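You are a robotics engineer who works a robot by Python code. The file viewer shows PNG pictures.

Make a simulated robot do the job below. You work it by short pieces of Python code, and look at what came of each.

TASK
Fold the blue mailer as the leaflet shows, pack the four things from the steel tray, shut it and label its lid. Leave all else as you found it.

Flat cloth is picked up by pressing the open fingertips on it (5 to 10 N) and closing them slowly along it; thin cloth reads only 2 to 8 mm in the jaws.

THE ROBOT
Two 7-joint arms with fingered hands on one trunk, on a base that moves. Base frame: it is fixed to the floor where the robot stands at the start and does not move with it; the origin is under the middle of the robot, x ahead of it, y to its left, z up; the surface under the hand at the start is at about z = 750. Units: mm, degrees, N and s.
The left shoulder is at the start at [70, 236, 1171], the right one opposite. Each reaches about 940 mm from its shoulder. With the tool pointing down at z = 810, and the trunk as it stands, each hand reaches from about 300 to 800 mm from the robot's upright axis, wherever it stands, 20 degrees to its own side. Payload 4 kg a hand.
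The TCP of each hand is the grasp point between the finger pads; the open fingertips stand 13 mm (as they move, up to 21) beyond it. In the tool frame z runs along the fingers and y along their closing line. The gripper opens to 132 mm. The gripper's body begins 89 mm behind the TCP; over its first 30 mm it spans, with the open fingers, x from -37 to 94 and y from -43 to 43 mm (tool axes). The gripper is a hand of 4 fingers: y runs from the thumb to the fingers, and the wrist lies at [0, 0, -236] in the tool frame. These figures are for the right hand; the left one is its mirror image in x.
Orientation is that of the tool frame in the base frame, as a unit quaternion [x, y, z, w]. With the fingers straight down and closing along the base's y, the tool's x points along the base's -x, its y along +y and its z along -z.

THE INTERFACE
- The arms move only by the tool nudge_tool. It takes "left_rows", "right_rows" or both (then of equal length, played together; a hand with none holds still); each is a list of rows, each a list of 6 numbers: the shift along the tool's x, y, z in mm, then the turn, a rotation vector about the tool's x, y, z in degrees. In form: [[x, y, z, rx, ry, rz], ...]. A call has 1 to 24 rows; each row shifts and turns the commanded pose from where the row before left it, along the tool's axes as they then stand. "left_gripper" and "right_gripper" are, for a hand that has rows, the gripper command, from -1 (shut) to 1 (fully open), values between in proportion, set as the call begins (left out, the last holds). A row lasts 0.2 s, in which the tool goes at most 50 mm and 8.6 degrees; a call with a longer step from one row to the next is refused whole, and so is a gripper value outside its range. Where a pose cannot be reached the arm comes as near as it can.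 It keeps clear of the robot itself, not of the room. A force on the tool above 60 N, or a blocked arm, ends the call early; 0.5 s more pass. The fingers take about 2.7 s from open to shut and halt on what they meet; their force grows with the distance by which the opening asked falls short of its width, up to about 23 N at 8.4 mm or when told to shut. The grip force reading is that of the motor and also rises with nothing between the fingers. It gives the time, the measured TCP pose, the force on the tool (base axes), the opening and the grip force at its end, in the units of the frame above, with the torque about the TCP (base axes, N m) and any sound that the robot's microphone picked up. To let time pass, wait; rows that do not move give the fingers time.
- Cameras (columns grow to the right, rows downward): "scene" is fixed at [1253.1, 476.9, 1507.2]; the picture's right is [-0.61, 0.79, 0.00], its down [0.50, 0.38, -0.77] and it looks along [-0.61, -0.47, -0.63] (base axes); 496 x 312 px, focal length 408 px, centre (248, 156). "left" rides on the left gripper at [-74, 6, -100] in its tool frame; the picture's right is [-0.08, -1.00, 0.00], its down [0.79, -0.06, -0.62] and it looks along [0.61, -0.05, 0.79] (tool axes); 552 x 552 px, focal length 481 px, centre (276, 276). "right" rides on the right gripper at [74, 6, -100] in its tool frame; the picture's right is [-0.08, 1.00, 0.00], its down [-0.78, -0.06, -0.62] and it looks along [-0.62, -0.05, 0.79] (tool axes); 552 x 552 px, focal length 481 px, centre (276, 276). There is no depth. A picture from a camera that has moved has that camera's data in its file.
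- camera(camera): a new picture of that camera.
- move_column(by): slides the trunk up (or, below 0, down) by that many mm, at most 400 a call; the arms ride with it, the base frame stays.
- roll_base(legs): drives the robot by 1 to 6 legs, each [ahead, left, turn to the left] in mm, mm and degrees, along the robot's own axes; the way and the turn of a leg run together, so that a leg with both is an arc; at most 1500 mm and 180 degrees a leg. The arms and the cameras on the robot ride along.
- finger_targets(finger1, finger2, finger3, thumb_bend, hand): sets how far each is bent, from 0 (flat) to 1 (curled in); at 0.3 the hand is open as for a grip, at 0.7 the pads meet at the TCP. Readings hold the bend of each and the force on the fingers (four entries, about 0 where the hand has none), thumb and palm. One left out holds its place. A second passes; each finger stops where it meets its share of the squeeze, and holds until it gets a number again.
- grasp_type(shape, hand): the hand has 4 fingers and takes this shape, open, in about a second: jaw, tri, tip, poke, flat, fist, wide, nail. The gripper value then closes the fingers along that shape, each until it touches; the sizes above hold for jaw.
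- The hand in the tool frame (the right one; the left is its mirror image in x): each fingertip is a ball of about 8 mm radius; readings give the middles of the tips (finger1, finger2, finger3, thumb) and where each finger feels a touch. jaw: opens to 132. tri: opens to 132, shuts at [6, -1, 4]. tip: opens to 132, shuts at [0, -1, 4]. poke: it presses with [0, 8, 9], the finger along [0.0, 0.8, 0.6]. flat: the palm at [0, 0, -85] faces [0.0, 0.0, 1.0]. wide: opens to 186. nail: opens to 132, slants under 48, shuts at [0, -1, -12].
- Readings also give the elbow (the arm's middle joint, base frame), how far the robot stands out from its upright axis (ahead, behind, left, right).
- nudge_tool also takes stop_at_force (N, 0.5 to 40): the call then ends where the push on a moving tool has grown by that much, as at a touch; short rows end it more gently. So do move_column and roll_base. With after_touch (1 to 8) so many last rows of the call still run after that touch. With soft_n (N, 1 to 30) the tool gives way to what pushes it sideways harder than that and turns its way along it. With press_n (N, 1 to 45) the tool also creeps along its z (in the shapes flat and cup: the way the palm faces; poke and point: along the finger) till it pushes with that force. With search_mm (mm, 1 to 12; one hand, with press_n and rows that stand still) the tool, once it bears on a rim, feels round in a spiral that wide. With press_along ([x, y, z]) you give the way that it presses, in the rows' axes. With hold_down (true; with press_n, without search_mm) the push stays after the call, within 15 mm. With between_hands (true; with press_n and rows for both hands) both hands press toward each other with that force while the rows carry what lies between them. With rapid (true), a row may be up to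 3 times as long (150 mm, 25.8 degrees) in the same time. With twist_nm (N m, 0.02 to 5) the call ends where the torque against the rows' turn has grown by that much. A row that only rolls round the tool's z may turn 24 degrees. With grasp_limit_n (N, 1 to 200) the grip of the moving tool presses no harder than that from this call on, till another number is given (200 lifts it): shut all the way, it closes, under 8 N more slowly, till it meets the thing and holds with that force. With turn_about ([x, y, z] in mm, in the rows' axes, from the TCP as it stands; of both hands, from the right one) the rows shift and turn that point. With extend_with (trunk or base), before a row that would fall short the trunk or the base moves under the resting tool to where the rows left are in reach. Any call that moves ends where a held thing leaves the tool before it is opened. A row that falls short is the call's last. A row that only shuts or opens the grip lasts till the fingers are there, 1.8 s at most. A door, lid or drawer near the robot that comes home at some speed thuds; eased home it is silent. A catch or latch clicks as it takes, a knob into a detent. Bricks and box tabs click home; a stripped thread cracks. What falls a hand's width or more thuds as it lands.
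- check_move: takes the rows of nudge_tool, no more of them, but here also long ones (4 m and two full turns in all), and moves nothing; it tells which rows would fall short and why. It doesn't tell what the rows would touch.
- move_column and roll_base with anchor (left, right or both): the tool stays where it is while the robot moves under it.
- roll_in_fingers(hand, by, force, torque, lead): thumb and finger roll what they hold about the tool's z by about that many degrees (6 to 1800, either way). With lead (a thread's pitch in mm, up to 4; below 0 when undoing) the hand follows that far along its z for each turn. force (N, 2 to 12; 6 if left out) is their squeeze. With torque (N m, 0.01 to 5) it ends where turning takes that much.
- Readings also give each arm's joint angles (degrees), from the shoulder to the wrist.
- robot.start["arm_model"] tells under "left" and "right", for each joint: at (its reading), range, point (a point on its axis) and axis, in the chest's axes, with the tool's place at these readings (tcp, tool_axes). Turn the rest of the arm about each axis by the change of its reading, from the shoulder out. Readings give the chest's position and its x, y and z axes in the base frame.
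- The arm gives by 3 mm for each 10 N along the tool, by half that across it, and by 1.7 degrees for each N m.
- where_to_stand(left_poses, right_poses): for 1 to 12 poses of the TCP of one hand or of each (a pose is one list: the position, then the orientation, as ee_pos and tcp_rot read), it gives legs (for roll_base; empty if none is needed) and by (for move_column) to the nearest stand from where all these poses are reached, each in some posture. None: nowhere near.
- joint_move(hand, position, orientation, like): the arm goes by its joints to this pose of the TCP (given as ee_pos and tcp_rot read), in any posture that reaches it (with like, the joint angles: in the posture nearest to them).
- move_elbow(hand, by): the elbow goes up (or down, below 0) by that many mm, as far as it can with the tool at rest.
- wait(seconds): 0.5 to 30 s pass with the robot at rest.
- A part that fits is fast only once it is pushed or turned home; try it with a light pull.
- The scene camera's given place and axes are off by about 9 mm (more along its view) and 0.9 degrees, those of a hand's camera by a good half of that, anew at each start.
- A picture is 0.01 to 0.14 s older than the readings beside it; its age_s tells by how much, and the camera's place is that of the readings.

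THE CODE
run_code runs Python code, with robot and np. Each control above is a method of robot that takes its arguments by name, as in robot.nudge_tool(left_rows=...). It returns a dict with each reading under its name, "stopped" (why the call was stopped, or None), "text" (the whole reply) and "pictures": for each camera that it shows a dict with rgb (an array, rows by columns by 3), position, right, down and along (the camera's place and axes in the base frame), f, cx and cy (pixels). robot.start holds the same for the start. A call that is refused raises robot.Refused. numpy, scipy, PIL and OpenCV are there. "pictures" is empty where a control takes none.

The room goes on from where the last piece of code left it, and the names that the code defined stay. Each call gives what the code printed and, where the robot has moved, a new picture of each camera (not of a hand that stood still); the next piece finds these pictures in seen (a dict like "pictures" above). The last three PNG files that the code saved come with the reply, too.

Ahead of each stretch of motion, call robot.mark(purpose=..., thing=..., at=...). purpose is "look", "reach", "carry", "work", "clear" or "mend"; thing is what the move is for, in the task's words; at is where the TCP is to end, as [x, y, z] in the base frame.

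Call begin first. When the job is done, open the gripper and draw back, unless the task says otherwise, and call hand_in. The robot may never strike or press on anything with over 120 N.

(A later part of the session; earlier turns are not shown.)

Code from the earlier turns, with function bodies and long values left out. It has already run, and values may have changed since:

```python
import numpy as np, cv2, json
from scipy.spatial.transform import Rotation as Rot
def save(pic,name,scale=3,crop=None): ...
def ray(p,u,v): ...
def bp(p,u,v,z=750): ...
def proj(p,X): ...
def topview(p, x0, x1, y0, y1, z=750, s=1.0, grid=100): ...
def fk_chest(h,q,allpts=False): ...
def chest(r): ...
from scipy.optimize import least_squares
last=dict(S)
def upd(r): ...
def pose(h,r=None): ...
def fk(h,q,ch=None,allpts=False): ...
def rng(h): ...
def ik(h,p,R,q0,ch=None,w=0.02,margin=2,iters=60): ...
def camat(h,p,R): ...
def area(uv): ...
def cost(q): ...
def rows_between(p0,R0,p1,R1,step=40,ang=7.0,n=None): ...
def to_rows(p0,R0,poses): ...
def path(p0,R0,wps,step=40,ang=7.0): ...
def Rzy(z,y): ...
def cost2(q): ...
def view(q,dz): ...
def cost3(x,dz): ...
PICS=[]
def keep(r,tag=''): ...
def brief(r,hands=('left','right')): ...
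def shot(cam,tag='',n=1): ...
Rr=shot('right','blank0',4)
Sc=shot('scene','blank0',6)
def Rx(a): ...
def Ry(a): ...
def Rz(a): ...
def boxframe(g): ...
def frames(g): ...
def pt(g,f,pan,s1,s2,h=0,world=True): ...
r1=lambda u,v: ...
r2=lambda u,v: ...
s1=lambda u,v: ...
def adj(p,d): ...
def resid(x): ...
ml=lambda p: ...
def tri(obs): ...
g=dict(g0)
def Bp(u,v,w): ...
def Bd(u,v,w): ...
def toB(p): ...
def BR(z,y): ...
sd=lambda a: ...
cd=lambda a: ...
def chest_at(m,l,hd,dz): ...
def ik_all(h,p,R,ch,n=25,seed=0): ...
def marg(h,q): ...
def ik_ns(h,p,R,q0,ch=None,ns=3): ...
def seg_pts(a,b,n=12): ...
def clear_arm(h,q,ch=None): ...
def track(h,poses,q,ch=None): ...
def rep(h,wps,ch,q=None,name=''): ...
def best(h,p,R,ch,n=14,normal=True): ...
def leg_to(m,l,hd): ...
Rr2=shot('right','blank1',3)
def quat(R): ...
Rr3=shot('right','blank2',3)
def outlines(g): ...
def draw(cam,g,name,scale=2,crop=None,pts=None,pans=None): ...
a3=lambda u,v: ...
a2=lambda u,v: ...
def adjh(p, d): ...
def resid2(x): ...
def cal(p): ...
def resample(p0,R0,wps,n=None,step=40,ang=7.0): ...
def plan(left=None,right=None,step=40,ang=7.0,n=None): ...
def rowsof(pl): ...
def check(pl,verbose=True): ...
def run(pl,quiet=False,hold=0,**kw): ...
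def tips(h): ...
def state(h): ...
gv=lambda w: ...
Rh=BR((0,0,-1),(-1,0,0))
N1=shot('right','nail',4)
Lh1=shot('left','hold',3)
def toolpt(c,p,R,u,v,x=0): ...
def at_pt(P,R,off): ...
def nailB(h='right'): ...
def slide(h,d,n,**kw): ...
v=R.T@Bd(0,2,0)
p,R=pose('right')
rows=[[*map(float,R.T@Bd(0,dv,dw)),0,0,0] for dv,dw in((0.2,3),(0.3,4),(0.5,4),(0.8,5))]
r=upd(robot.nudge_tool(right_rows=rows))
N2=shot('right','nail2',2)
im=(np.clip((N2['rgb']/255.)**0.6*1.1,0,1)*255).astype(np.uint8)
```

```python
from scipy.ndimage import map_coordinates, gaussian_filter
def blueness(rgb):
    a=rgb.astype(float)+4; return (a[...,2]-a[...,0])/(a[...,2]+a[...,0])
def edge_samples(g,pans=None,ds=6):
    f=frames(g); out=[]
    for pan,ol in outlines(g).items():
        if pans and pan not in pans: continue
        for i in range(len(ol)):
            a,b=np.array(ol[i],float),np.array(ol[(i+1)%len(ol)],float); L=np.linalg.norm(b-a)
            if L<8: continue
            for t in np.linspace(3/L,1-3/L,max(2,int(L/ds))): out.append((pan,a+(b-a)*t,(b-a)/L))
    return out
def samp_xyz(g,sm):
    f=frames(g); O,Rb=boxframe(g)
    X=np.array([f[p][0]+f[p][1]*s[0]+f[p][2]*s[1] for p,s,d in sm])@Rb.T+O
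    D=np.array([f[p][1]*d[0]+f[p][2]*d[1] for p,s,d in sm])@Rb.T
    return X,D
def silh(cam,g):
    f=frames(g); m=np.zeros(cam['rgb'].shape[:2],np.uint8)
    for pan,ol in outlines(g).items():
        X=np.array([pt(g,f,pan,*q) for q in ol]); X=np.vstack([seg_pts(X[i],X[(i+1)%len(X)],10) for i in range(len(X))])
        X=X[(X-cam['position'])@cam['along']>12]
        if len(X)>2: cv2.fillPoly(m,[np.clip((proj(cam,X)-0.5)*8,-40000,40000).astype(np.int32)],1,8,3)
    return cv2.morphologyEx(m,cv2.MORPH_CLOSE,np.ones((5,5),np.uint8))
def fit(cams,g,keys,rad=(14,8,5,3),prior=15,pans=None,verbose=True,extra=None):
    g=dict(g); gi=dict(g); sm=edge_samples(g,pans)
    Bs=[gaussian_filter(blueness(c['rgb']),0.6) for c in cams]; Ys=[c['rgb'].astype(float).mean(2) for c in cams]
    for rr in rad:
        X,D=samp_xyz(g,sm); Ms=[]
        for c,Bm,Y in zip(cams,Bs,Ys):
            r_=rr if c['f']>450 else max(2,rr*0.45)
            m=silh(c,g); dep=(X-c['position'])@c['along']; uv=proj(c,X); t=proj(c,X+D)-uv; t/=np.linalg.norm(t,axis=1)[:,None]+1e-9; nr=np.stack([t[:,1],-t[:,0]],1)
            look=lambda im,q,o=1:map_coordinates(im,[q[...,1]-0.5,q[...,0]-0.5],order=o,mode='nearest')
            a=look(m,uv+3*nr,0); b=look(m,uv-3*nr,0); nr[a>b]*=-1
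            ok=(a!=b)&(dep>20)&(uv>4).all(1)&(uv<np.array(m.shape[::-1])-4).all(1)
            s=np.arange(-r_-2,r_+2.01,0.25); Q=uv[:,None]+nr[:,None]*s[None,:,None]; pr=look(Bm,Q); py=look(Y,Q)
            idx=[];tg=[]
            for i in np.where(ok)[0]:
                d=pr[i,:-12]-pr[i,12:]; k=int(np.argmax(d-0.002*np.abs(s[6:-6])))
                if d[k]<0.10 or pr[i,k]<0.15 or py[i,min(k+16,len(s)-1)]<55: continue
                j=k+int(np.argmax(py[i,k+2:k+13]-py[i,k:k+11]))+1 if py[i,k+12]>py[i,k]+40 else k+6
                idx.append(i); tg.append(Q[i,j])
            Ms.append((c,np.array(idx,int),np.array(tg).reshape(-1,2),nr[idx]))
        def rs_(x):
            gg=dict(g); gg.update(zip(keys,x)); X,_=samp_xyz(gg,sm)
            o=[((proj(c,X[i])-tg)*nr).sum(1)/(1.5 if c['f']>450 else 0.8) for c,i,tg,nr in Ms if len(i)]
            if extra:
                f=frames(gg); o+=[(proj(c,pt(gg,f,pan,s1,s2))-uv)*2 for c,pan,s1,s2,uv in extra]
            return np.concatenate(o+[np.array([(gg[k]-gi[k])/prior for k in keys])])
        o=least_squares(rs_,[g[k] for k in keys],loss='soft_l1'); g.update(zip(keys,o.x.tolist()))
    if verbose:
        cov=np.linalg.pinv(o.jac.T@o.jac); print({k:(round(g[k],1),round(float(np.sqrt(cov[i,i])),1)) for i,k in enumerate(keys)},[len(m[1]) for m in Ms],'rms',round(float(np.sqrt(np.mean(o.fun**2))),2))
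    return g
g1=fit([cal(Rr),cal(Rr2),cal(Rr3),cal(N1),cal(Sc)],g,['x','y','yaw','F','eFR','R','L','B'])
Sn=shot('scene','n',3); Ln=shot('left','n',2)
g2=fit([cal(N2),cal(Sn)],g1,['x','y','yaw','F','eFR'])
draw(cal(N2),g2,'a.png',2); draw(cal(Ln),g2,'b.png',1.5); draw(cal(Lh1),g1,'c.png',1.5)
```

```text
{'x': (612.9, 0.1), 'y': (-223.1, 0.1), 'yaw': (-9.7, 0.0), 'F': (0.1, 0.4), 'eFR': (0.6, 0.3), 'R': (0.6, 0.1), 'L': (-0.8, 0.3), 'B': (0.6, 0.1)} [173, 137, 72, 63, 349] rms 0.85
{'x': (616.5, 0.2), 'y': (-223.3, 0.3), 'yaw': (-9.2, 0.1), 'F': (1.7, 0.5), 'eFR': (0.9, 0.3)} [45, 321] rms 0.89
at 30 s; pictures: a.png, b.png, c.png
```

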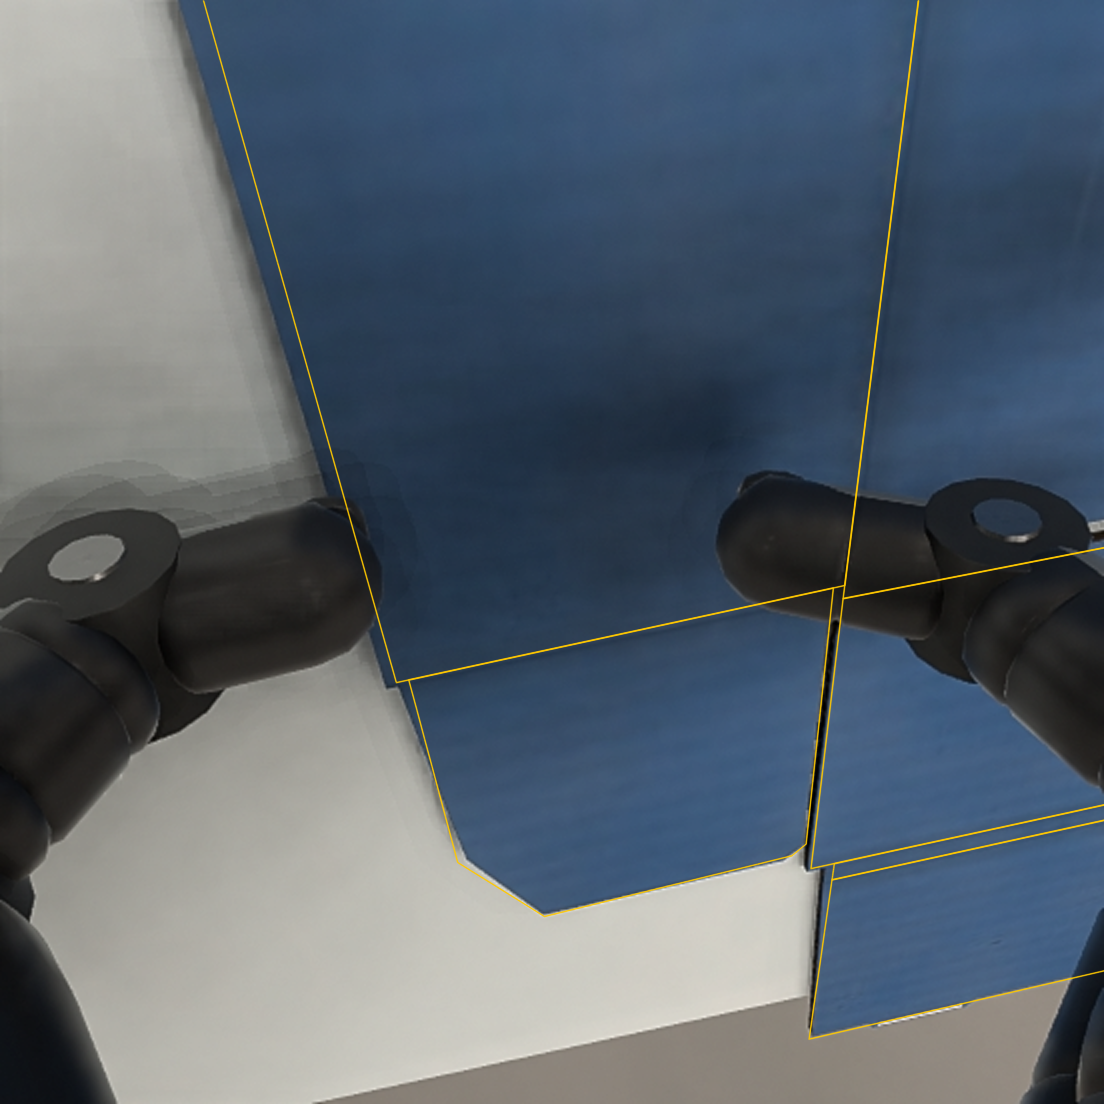

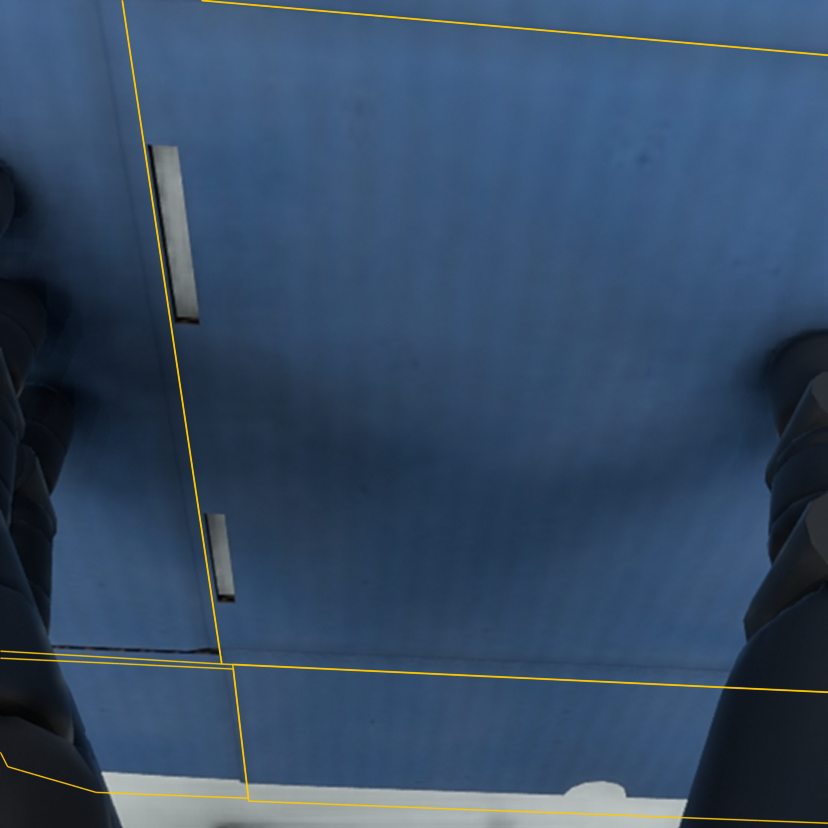

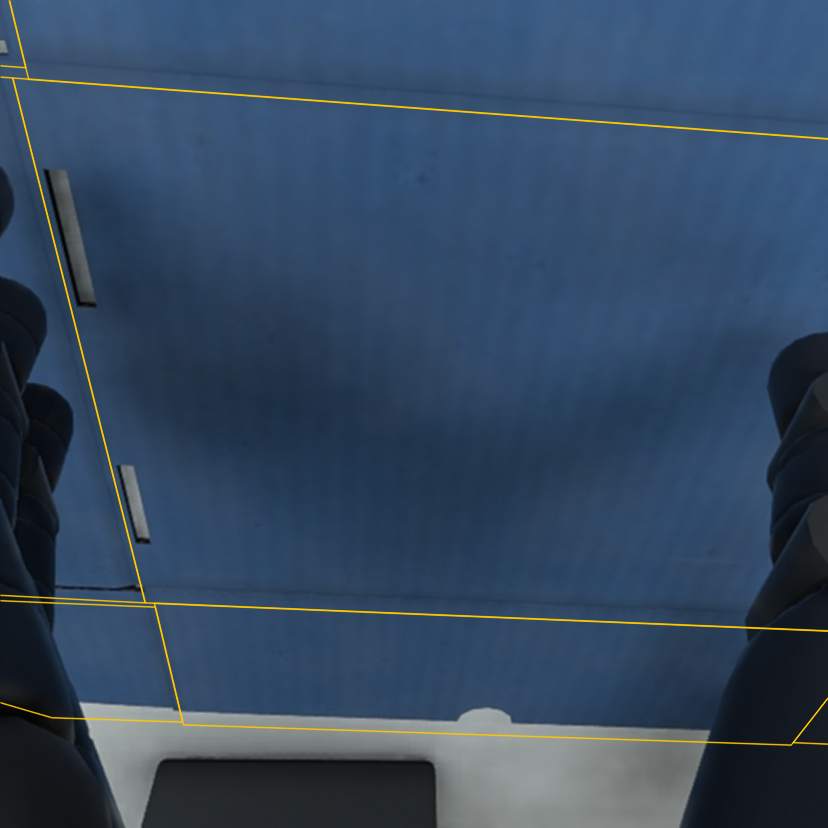

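```python
print({k:last[k] for k in ['left_ee_pos','left_tcp_rot','left_contact_force','left_wrist_torque','left_fingertips','left_finger forces','robot x, y, heading','chest position','right_tcp_rot']})
print(Rot.from_matrix(Rh.T@pose('left')[1]).as_rotvec(degrees=True))
d=np.abs(Sn['rgb'].astype(int)-Sc['rgb'].astype(int)).sum(2)
save(np.clip(np.stack([d]*3,-1)*2,0,255).astype(np.uint8),'a.png',5,(30,85,300,250))
for p in PICS[-8:]: print(p['cam'],p['tag'],p['position'])
```

```text
{'left_ee_pos': [654.1, -149.1, 763.8], 'left_tcp_rot': [0.08, 0.997, 0.001, 0.001], 'left_contact_force': [1.2, 0.6, 11.3], 'left_wrist_torque': [0.03, 0.02, 0.2], 'left_fingertips': [[-23.3, 74.3, 4.1], [0.1, 74.3, 5.2], [22.8, 73.8, 4.8], [-0.2, -75.5, 4.3]], 'left_finger forces': [2.0, 1.9, 2.2, 0.1, 5.6, 0.1], 'robot x, y, heading': [182.3, 95.5, -17.7], 'chest position': [183.1, 91.6, 1320.7], 'right_tcp_rot': [0.762, 0.642, 0.055, 0.064]}
[-0.1 -0.1 -0.6]
left hold [ 738.7 -191.8  899.3]
right nail2 [ 473.9 -212.   855.9]
right nail2 [ 463.8 -208.1  851.4]
right nail2 [ 472.  -210.1  852. ]
right nail2 [ 474.3 -211.6  852.2]
right nail2 [ 477.5 -210.   865.9]
scene n [1253.1  476.9 1507.2]
left n [ 726.3 -154.4  865.4]
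at 30 s; pictures: a.png
```

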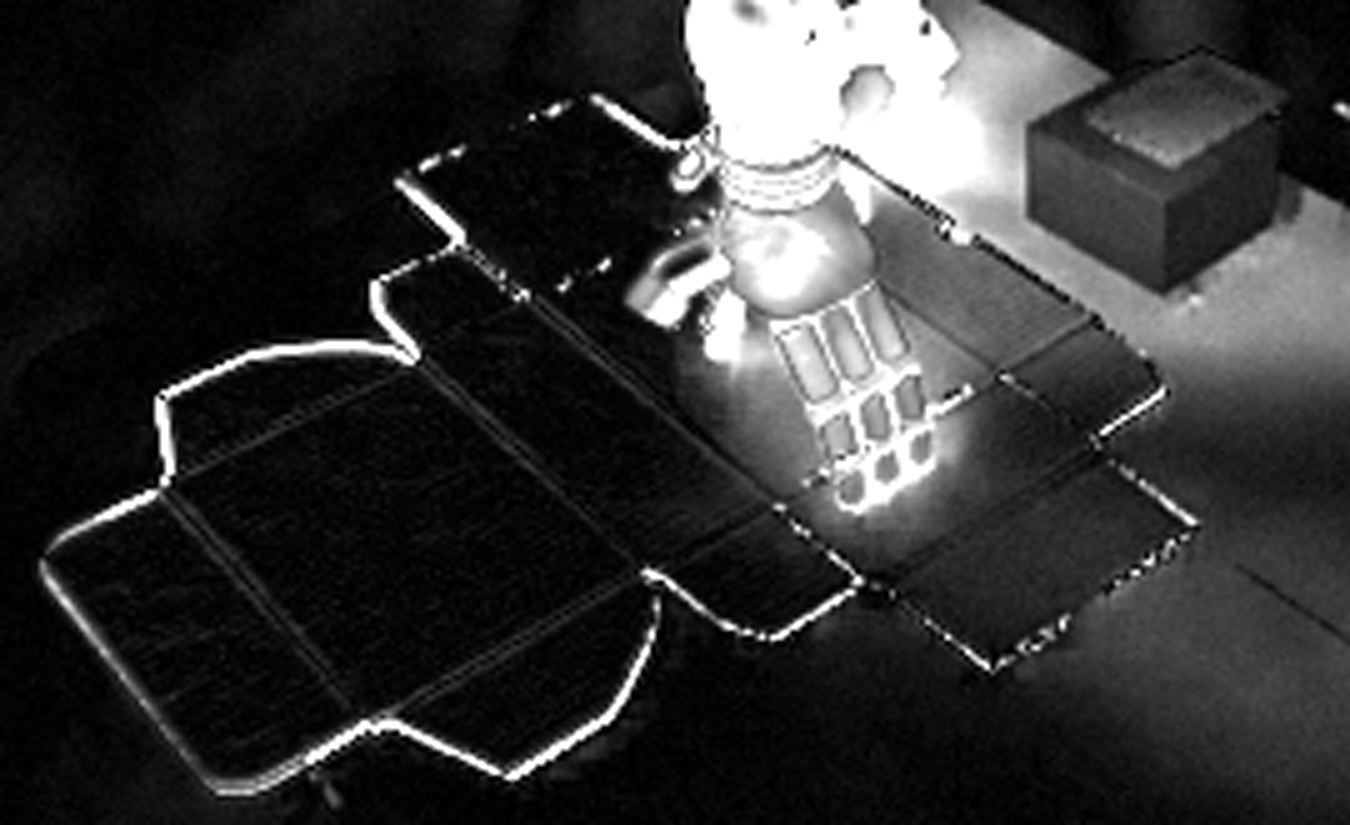

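```python
g.update(x=616.0,y=-223.2,yaw=-9.2,z=751.7)
def ballB(h='right',i=3): return toB(tips(h)[i])
def touch(r,h='right'):
    for l in r['text'].split('\n'):
        if l.startswith(h+'_touch'): return l
robot.mark(purpose='mend',thing='mailer front wall',at=Bp(50,-140,0).tolist())
r=upd(robot.nudge_tool(left_rows=[[0]*6]*4,press_n=25,hold_down=True)); brief(r,['left'])
Rf=BR((0,sd(6),-cd(6)),(0,1,0)); TB=np.array([0.3,-29.9,-12.9])
pl=plan(right=[at_pt(Bp(55,-172,16),Rf,TB),at_pt(Bp(50,-172,9.5),Rf,TB)],step=14)
if check(pl,False):
    r=run(pl,quiet=True); print(ballB())
    r=upd(robot.nudge_tool(right_rows=[[0]*6]*6,press_n=6)); brief(r,['right']); print(ballB(),last['right_fingertips'],tips('right')[3], last.get('right_touch'))
```

```text
t=30.9 stopped=None
 L p=[654.3, -149.2, 763.4] F=[0.4, 0.9, 24.2] w=132.1 ff=[4.0, 3.6, 6.2, 0.1, 10.5, 0.1] q=[73, -16, -120, 44, -61, 6, -106]
  | left_mean force: [-0.38, 0.58, 22.66]
  | left_still pressing with: 25
  | left_touch: [[-23.6, 74.2, 11.2], [-0.4, 73.8, 10.7], [23.3, 75.7, 11.6], [-0.1, -76.0, 10.0]]
  | right_mean force: [-0.16, 0.0, 0.08]
  | left joints allow a turn about the tool's z of: [90.0, -340.0]
[  51.4 -174.5    8.6]
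t=33.5 stopped=None
 R p=[467.8, -252.7, 748.7] F=[-0.2, 1.0, 5.9] w=40.0 ff=[0.1, 0.1, 0.1, 0.1, 6.2, 0.0] q=[32, 52, -68, 109, -67, -42, 122]
  | left_mean force: [0.22, 0.74, 23.73]
  | left_still pressing with: 25
  | left_touch: [[-22.9, 74.1, 10.2], [-0.2, 74.6, 10.6], [22.8, 76.1, 10.8], [0.1, -77.2, 9.8]]
  | right_mean force: [-0.57, 0.37, 3.94]
  | right_touch: [-, -, -, [0.7, -29.7, -4.6]]
  | right joints allow a turn about the tool's z of: [60.0, -310.0]
[  53.2 -171.8    7. ] [[22.9, 101.4, -11.1], [0.0, 28.5, -10.8], [-23.1, 101.2, -10.9], [-0.4, -29.0, -13.1]] [ 437.9 -248.2  758.7] [None, None, None, [0.7, -29.7, -4.6]]
at 33 s; pictures: scene, right
```

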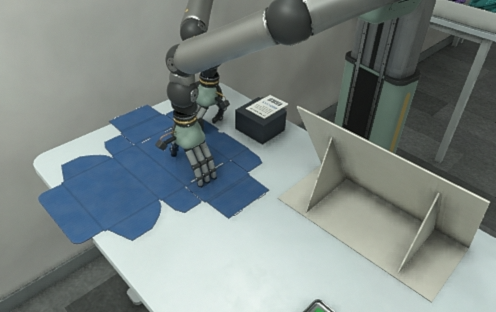

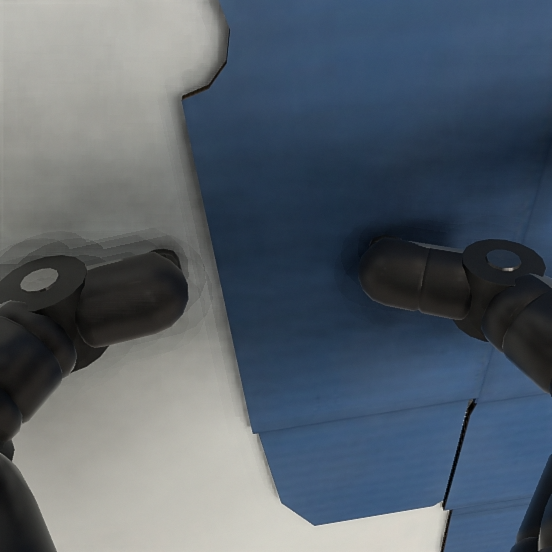

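```python
def nshot(name='a.png',crop=(60,150,300,380),cam='right'):
    N=shot(cam,'nail',2)
    im=(np.clip((N['rgb']/255.)**0.6*1.1,0,1)*255).astype(np.uint8); save(im,name,4,crop); return N
def info(h='right'):
    ft=np.array(last[h+'_fingertips']); t=last.get(h+'_touch') or [None]*4
    print('F',toB(np.array(last[h+'_contact_force'])+boxframe(g)[0]),'ff',last[h+'_finger forces'],'thumb',ballB(h),'tool',ft[3],'touch-rel',[None if a is None else (np.array(a)-b).round(1).tolist() for a,b in zip(t,ft)])
def upd(r):
    for h in('left','right'):
        if h+'_ee_pos' in r: last[h+'_touch']=None
    for k,v in r.items():
        if k not in('pictures','text'): last[k]=v
    return r
robot.mark(purpose='work',thing='mailer front wall',at=Bp(52,-130,0).tolist())
r=slide('right',(0,11,0),4,press_n=6); info(); nshot('a.png')
r=slide('right',(0,4,0),2,press_n=6); info(); nshot('b.png'); print(last['left_ee_pos'],last['left_wrist_torque'])
```

```text
F [ 0.1 -2.8  7.8] ff [0.1, 0.0, 0.1, 0.0, 7.7, 0.0] thumb [  50.8 -163.4    8. ] tool [  0.1 -30.3 -12.4] touch-rel [None, None, None, [0.3, -0.6, 8.9]]
F [-1.2 -6.4  5.9] ff [0.0, 0.0, 0.0, 0.1, 10.0, 0.0] thumb [  51.  -163.     6.7] tool [ -0.1 -32.  -11.8] touch-rel [None, None, None, [1.2, 2.0, 7.5]]
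[655.4, -149.9, 763.3] [0.22, 0.07, 0.15]
at 36 s; pictures: scene, right, a.png, b.png
```

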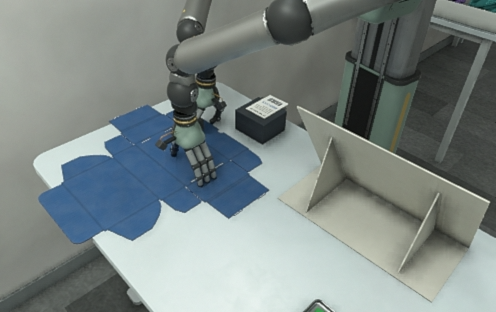

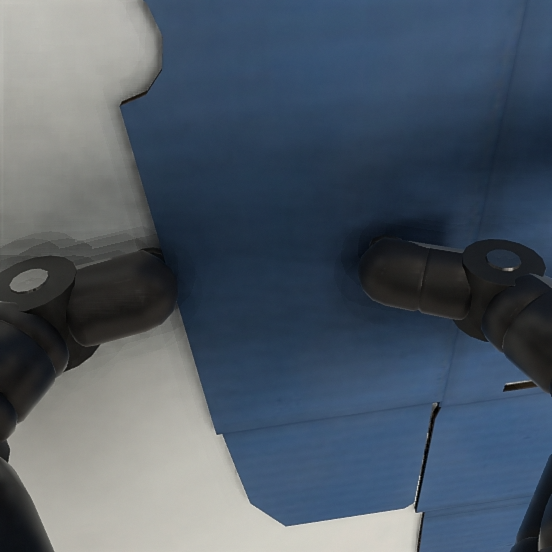

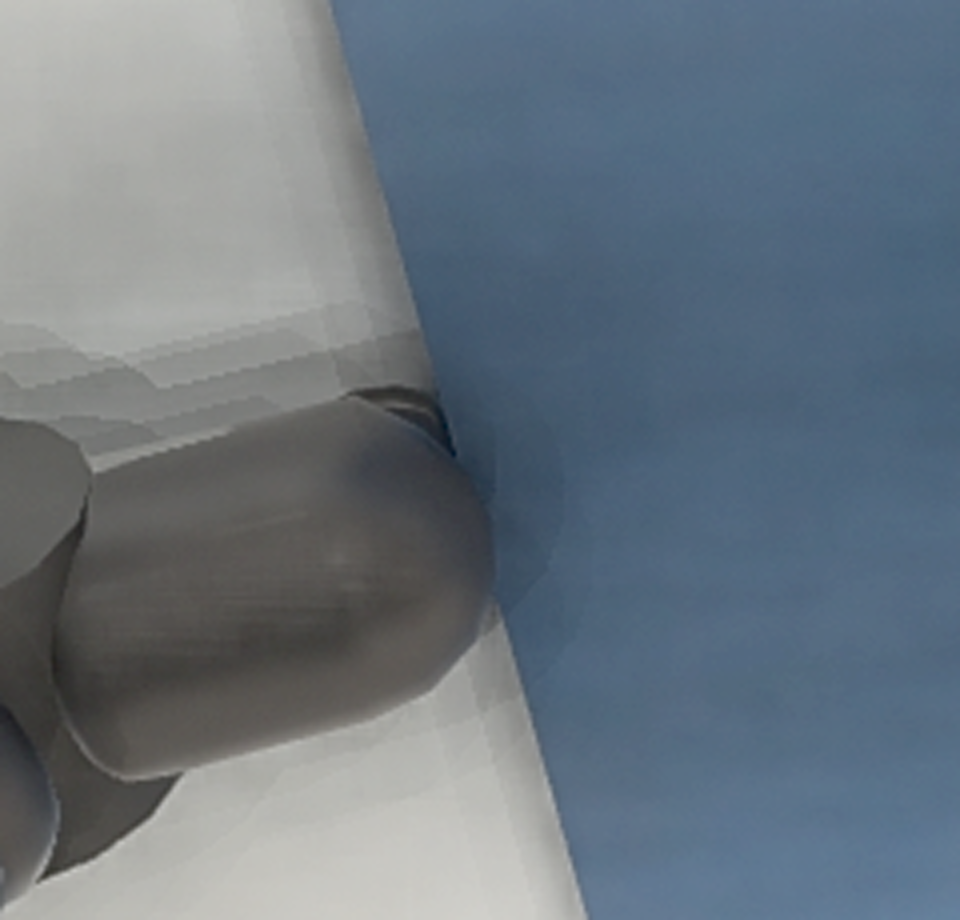

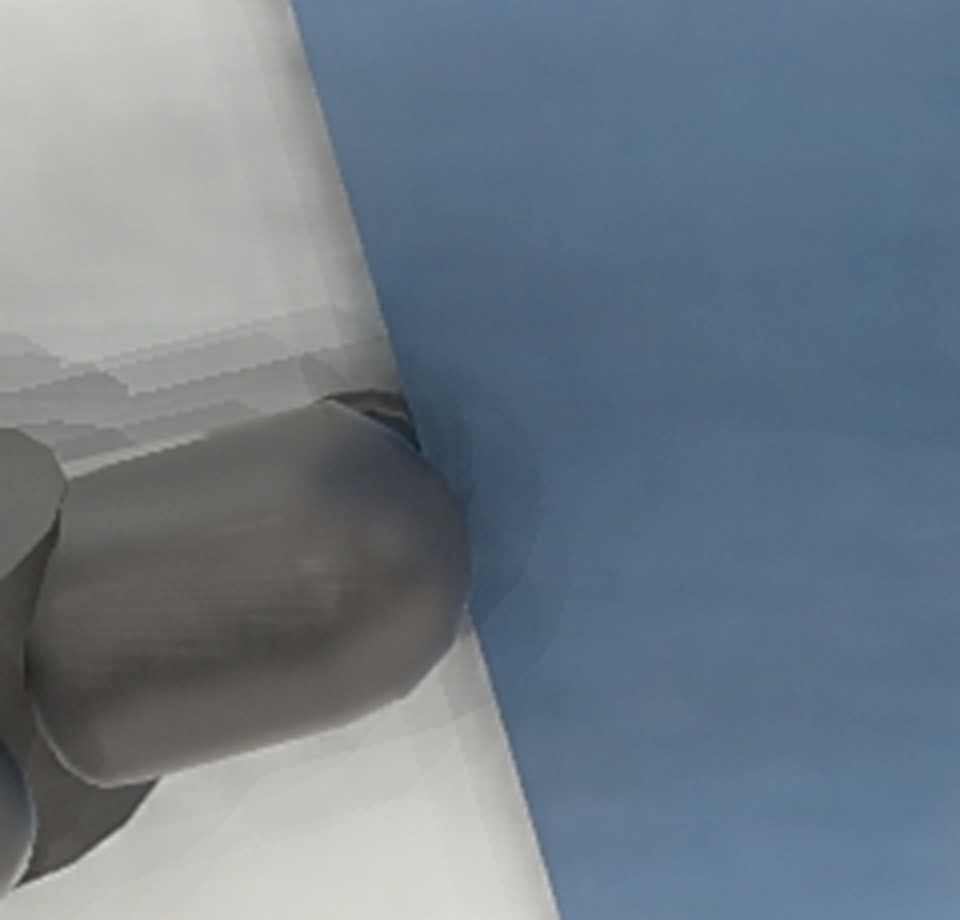

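```python
p,R=pose('right'); al=(R.T@Bd(0,1,0)).tolist()
rows=[[0]*6]+[[*map(float,R.T@Bd(0,0.1*i,2.5)),0,0,0] for i in range(4)]
r=upd(robot.nudge_tool(right_rows=rows,press_n=8,press_along=al)); info(); N2=nshot('a.png'); print(last['left_ee_pos'],last['left_wrist_torque'])
```

```text
F [ 0.8 -7.5 -1.1] ff [0.0, 0.0, 0.1, 0.0, 7.2, 0.0] thumb [  53.4 -160.1   13.9] tool [  0.  -29.8 -12. ] touch-rel [None, None, None, [5.0, 5.5, 9.1]]
[655.4, -149.9, 764.3] [0.11, -0.03, 0.29]
at 37 s; pictures: scene, right, a.png
```

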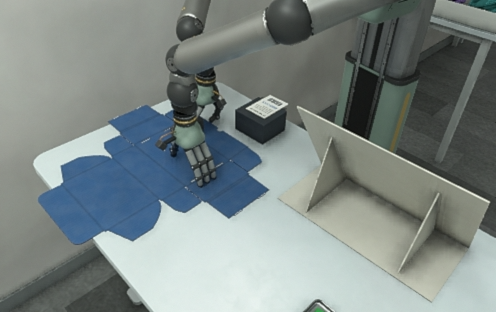

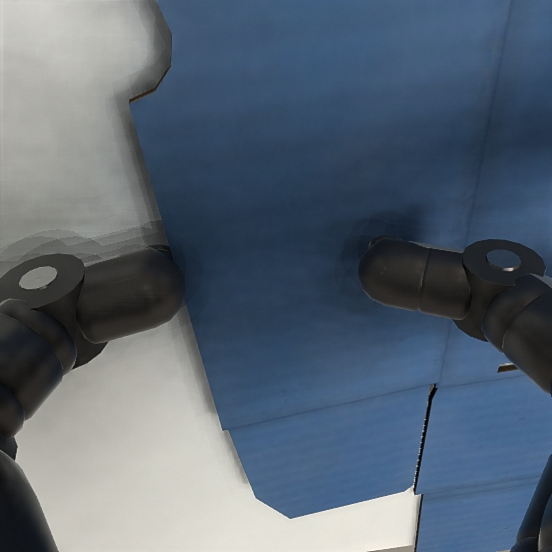

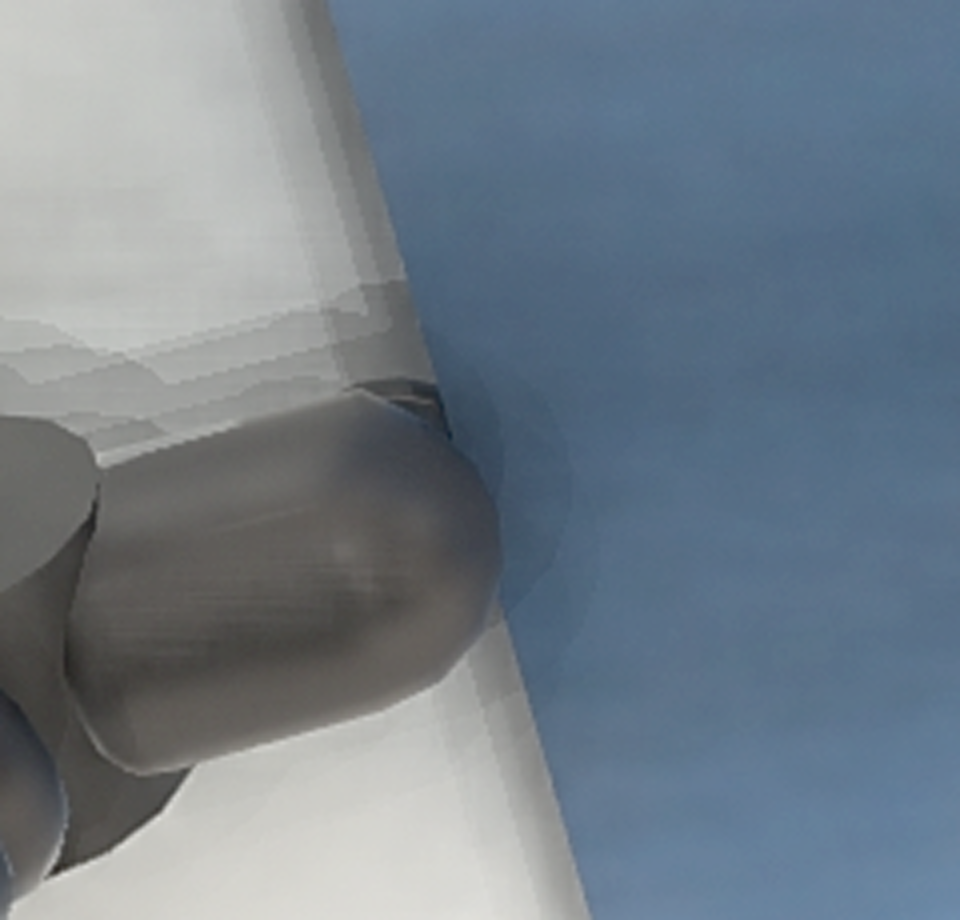

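```python
def arc_rows(h,pts,p0):
    p,R=pose(h); out=[]
    for q in pts: out.append([*map(float,R.T@Bd(*(np.array(q)-p0))),0,0,0]); p0=np.array(q)
    return out
fa=lambda a,r=76,u=0:np.array([u,-77.5-r*cd(a),r*sd(a)-0.8])
p,R=pose('right')
r=upd(robot.nudge_tool(right_rows=arc_rows('right',[fa(a) for a in(8,12,16,21)],fa(5)),press_n=7,press_along=(R.T@Bd(0,cd(13),-sd(13))).tolist())); info()
if last['right_finger forces'][4]>1.5:
    r=upd(robot.nudge_tool(right_rows=arc_rows('right',[fa(a) for a in(26,31,36,41)],fa(21)),press_n=5,press_along=(R.T@Bd(0,cd(31),-sd(31))).tolist())); info()
N2=nshot('a.png'); Ln=shot('left')
```

```text
F [-0.7 -0.4  0.8] ff [0.0, 0.0, 0.0, 0.1, 0.0, 0.0] thumb [  50.6 -148.7   37.7] tool [  0.3 -29.3 -13.6] touch-rel [None, None, None, None]
at 38 s; pictures: scene, right, a.png
```

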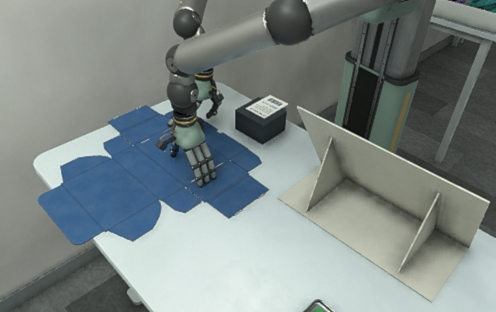

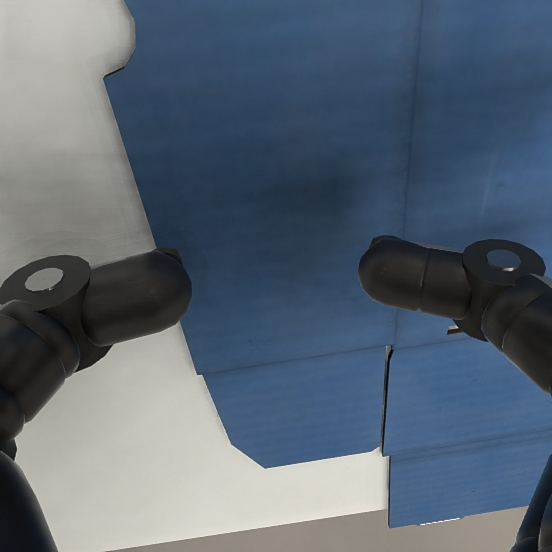

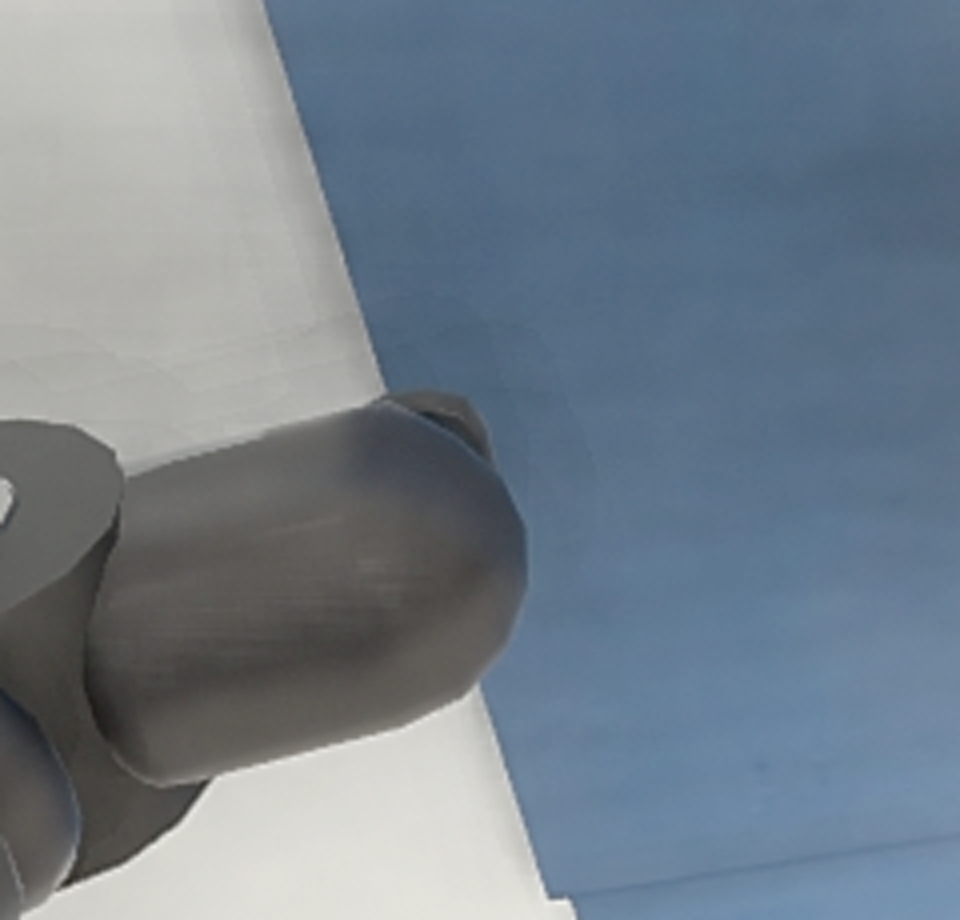

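```python
Sn=shot('scene','n',3)
for i,p in enumerate(PICS): print(i,p['cam'],p['tag'],p['position'],end=' | ')
save(Ln,'a.png',4,(0,400,552,552))
save(N2,'b.png',3,(60,0,552,552))
save(Sn,'c.png',8,(150,90,300,200))
```

```text
0 scene start [1253.1  476.9 1507.2] | 1 right start [ 358.5 -461.8 1077.4] | 2 left start [ 482.2   40.5 1032.2] | 3 left leafA [ 401.9   74.  1181.7] | 4 right blank0 [ 358.8 -461.8 1077.8] | 5 scene blank0 [1253.1  476.9 1507.2] | 6 left tray1 [ 586.7   44.1 1329.8] | 7 right blank1 [ 383.9 -453.  1228. ] | 8 right blank2 [ 455.  -214.1  949.8] | 9 right nail [ 455.7 -205.8  886.8] | 10 left hold [ 738.7 -191.8  899.3] | 11 right nail2 [ 473.9 -212.   855.9] | 12 right nail2 [ 463.8 -208.1  851.4] | 13 right nail2 [ 472.  -210.1  852. ] | 14 right nail2 [ 474.3 -211.6  852.2] | 15 right nail2 [ 477.5 -210.   865.9] | 16 scene n [1253.1  476.9 1507.2] | 17 left n [ 726.3 -154.4  865.4] | 18 right nail [ 485.9 -181.1  851. ] | 19 right nail [ 486.9 -180.   850. ] | 20 right nail [ 486.7 -180.7  857.3] | 21 right nail [ 497.8 -181.6  880. ] | 22 left  [ 728.7 -155.   864.7] | 23 scene n [1253.1  476.9 1507.2] |
at 38 s; pictures: b.png, c.png
```

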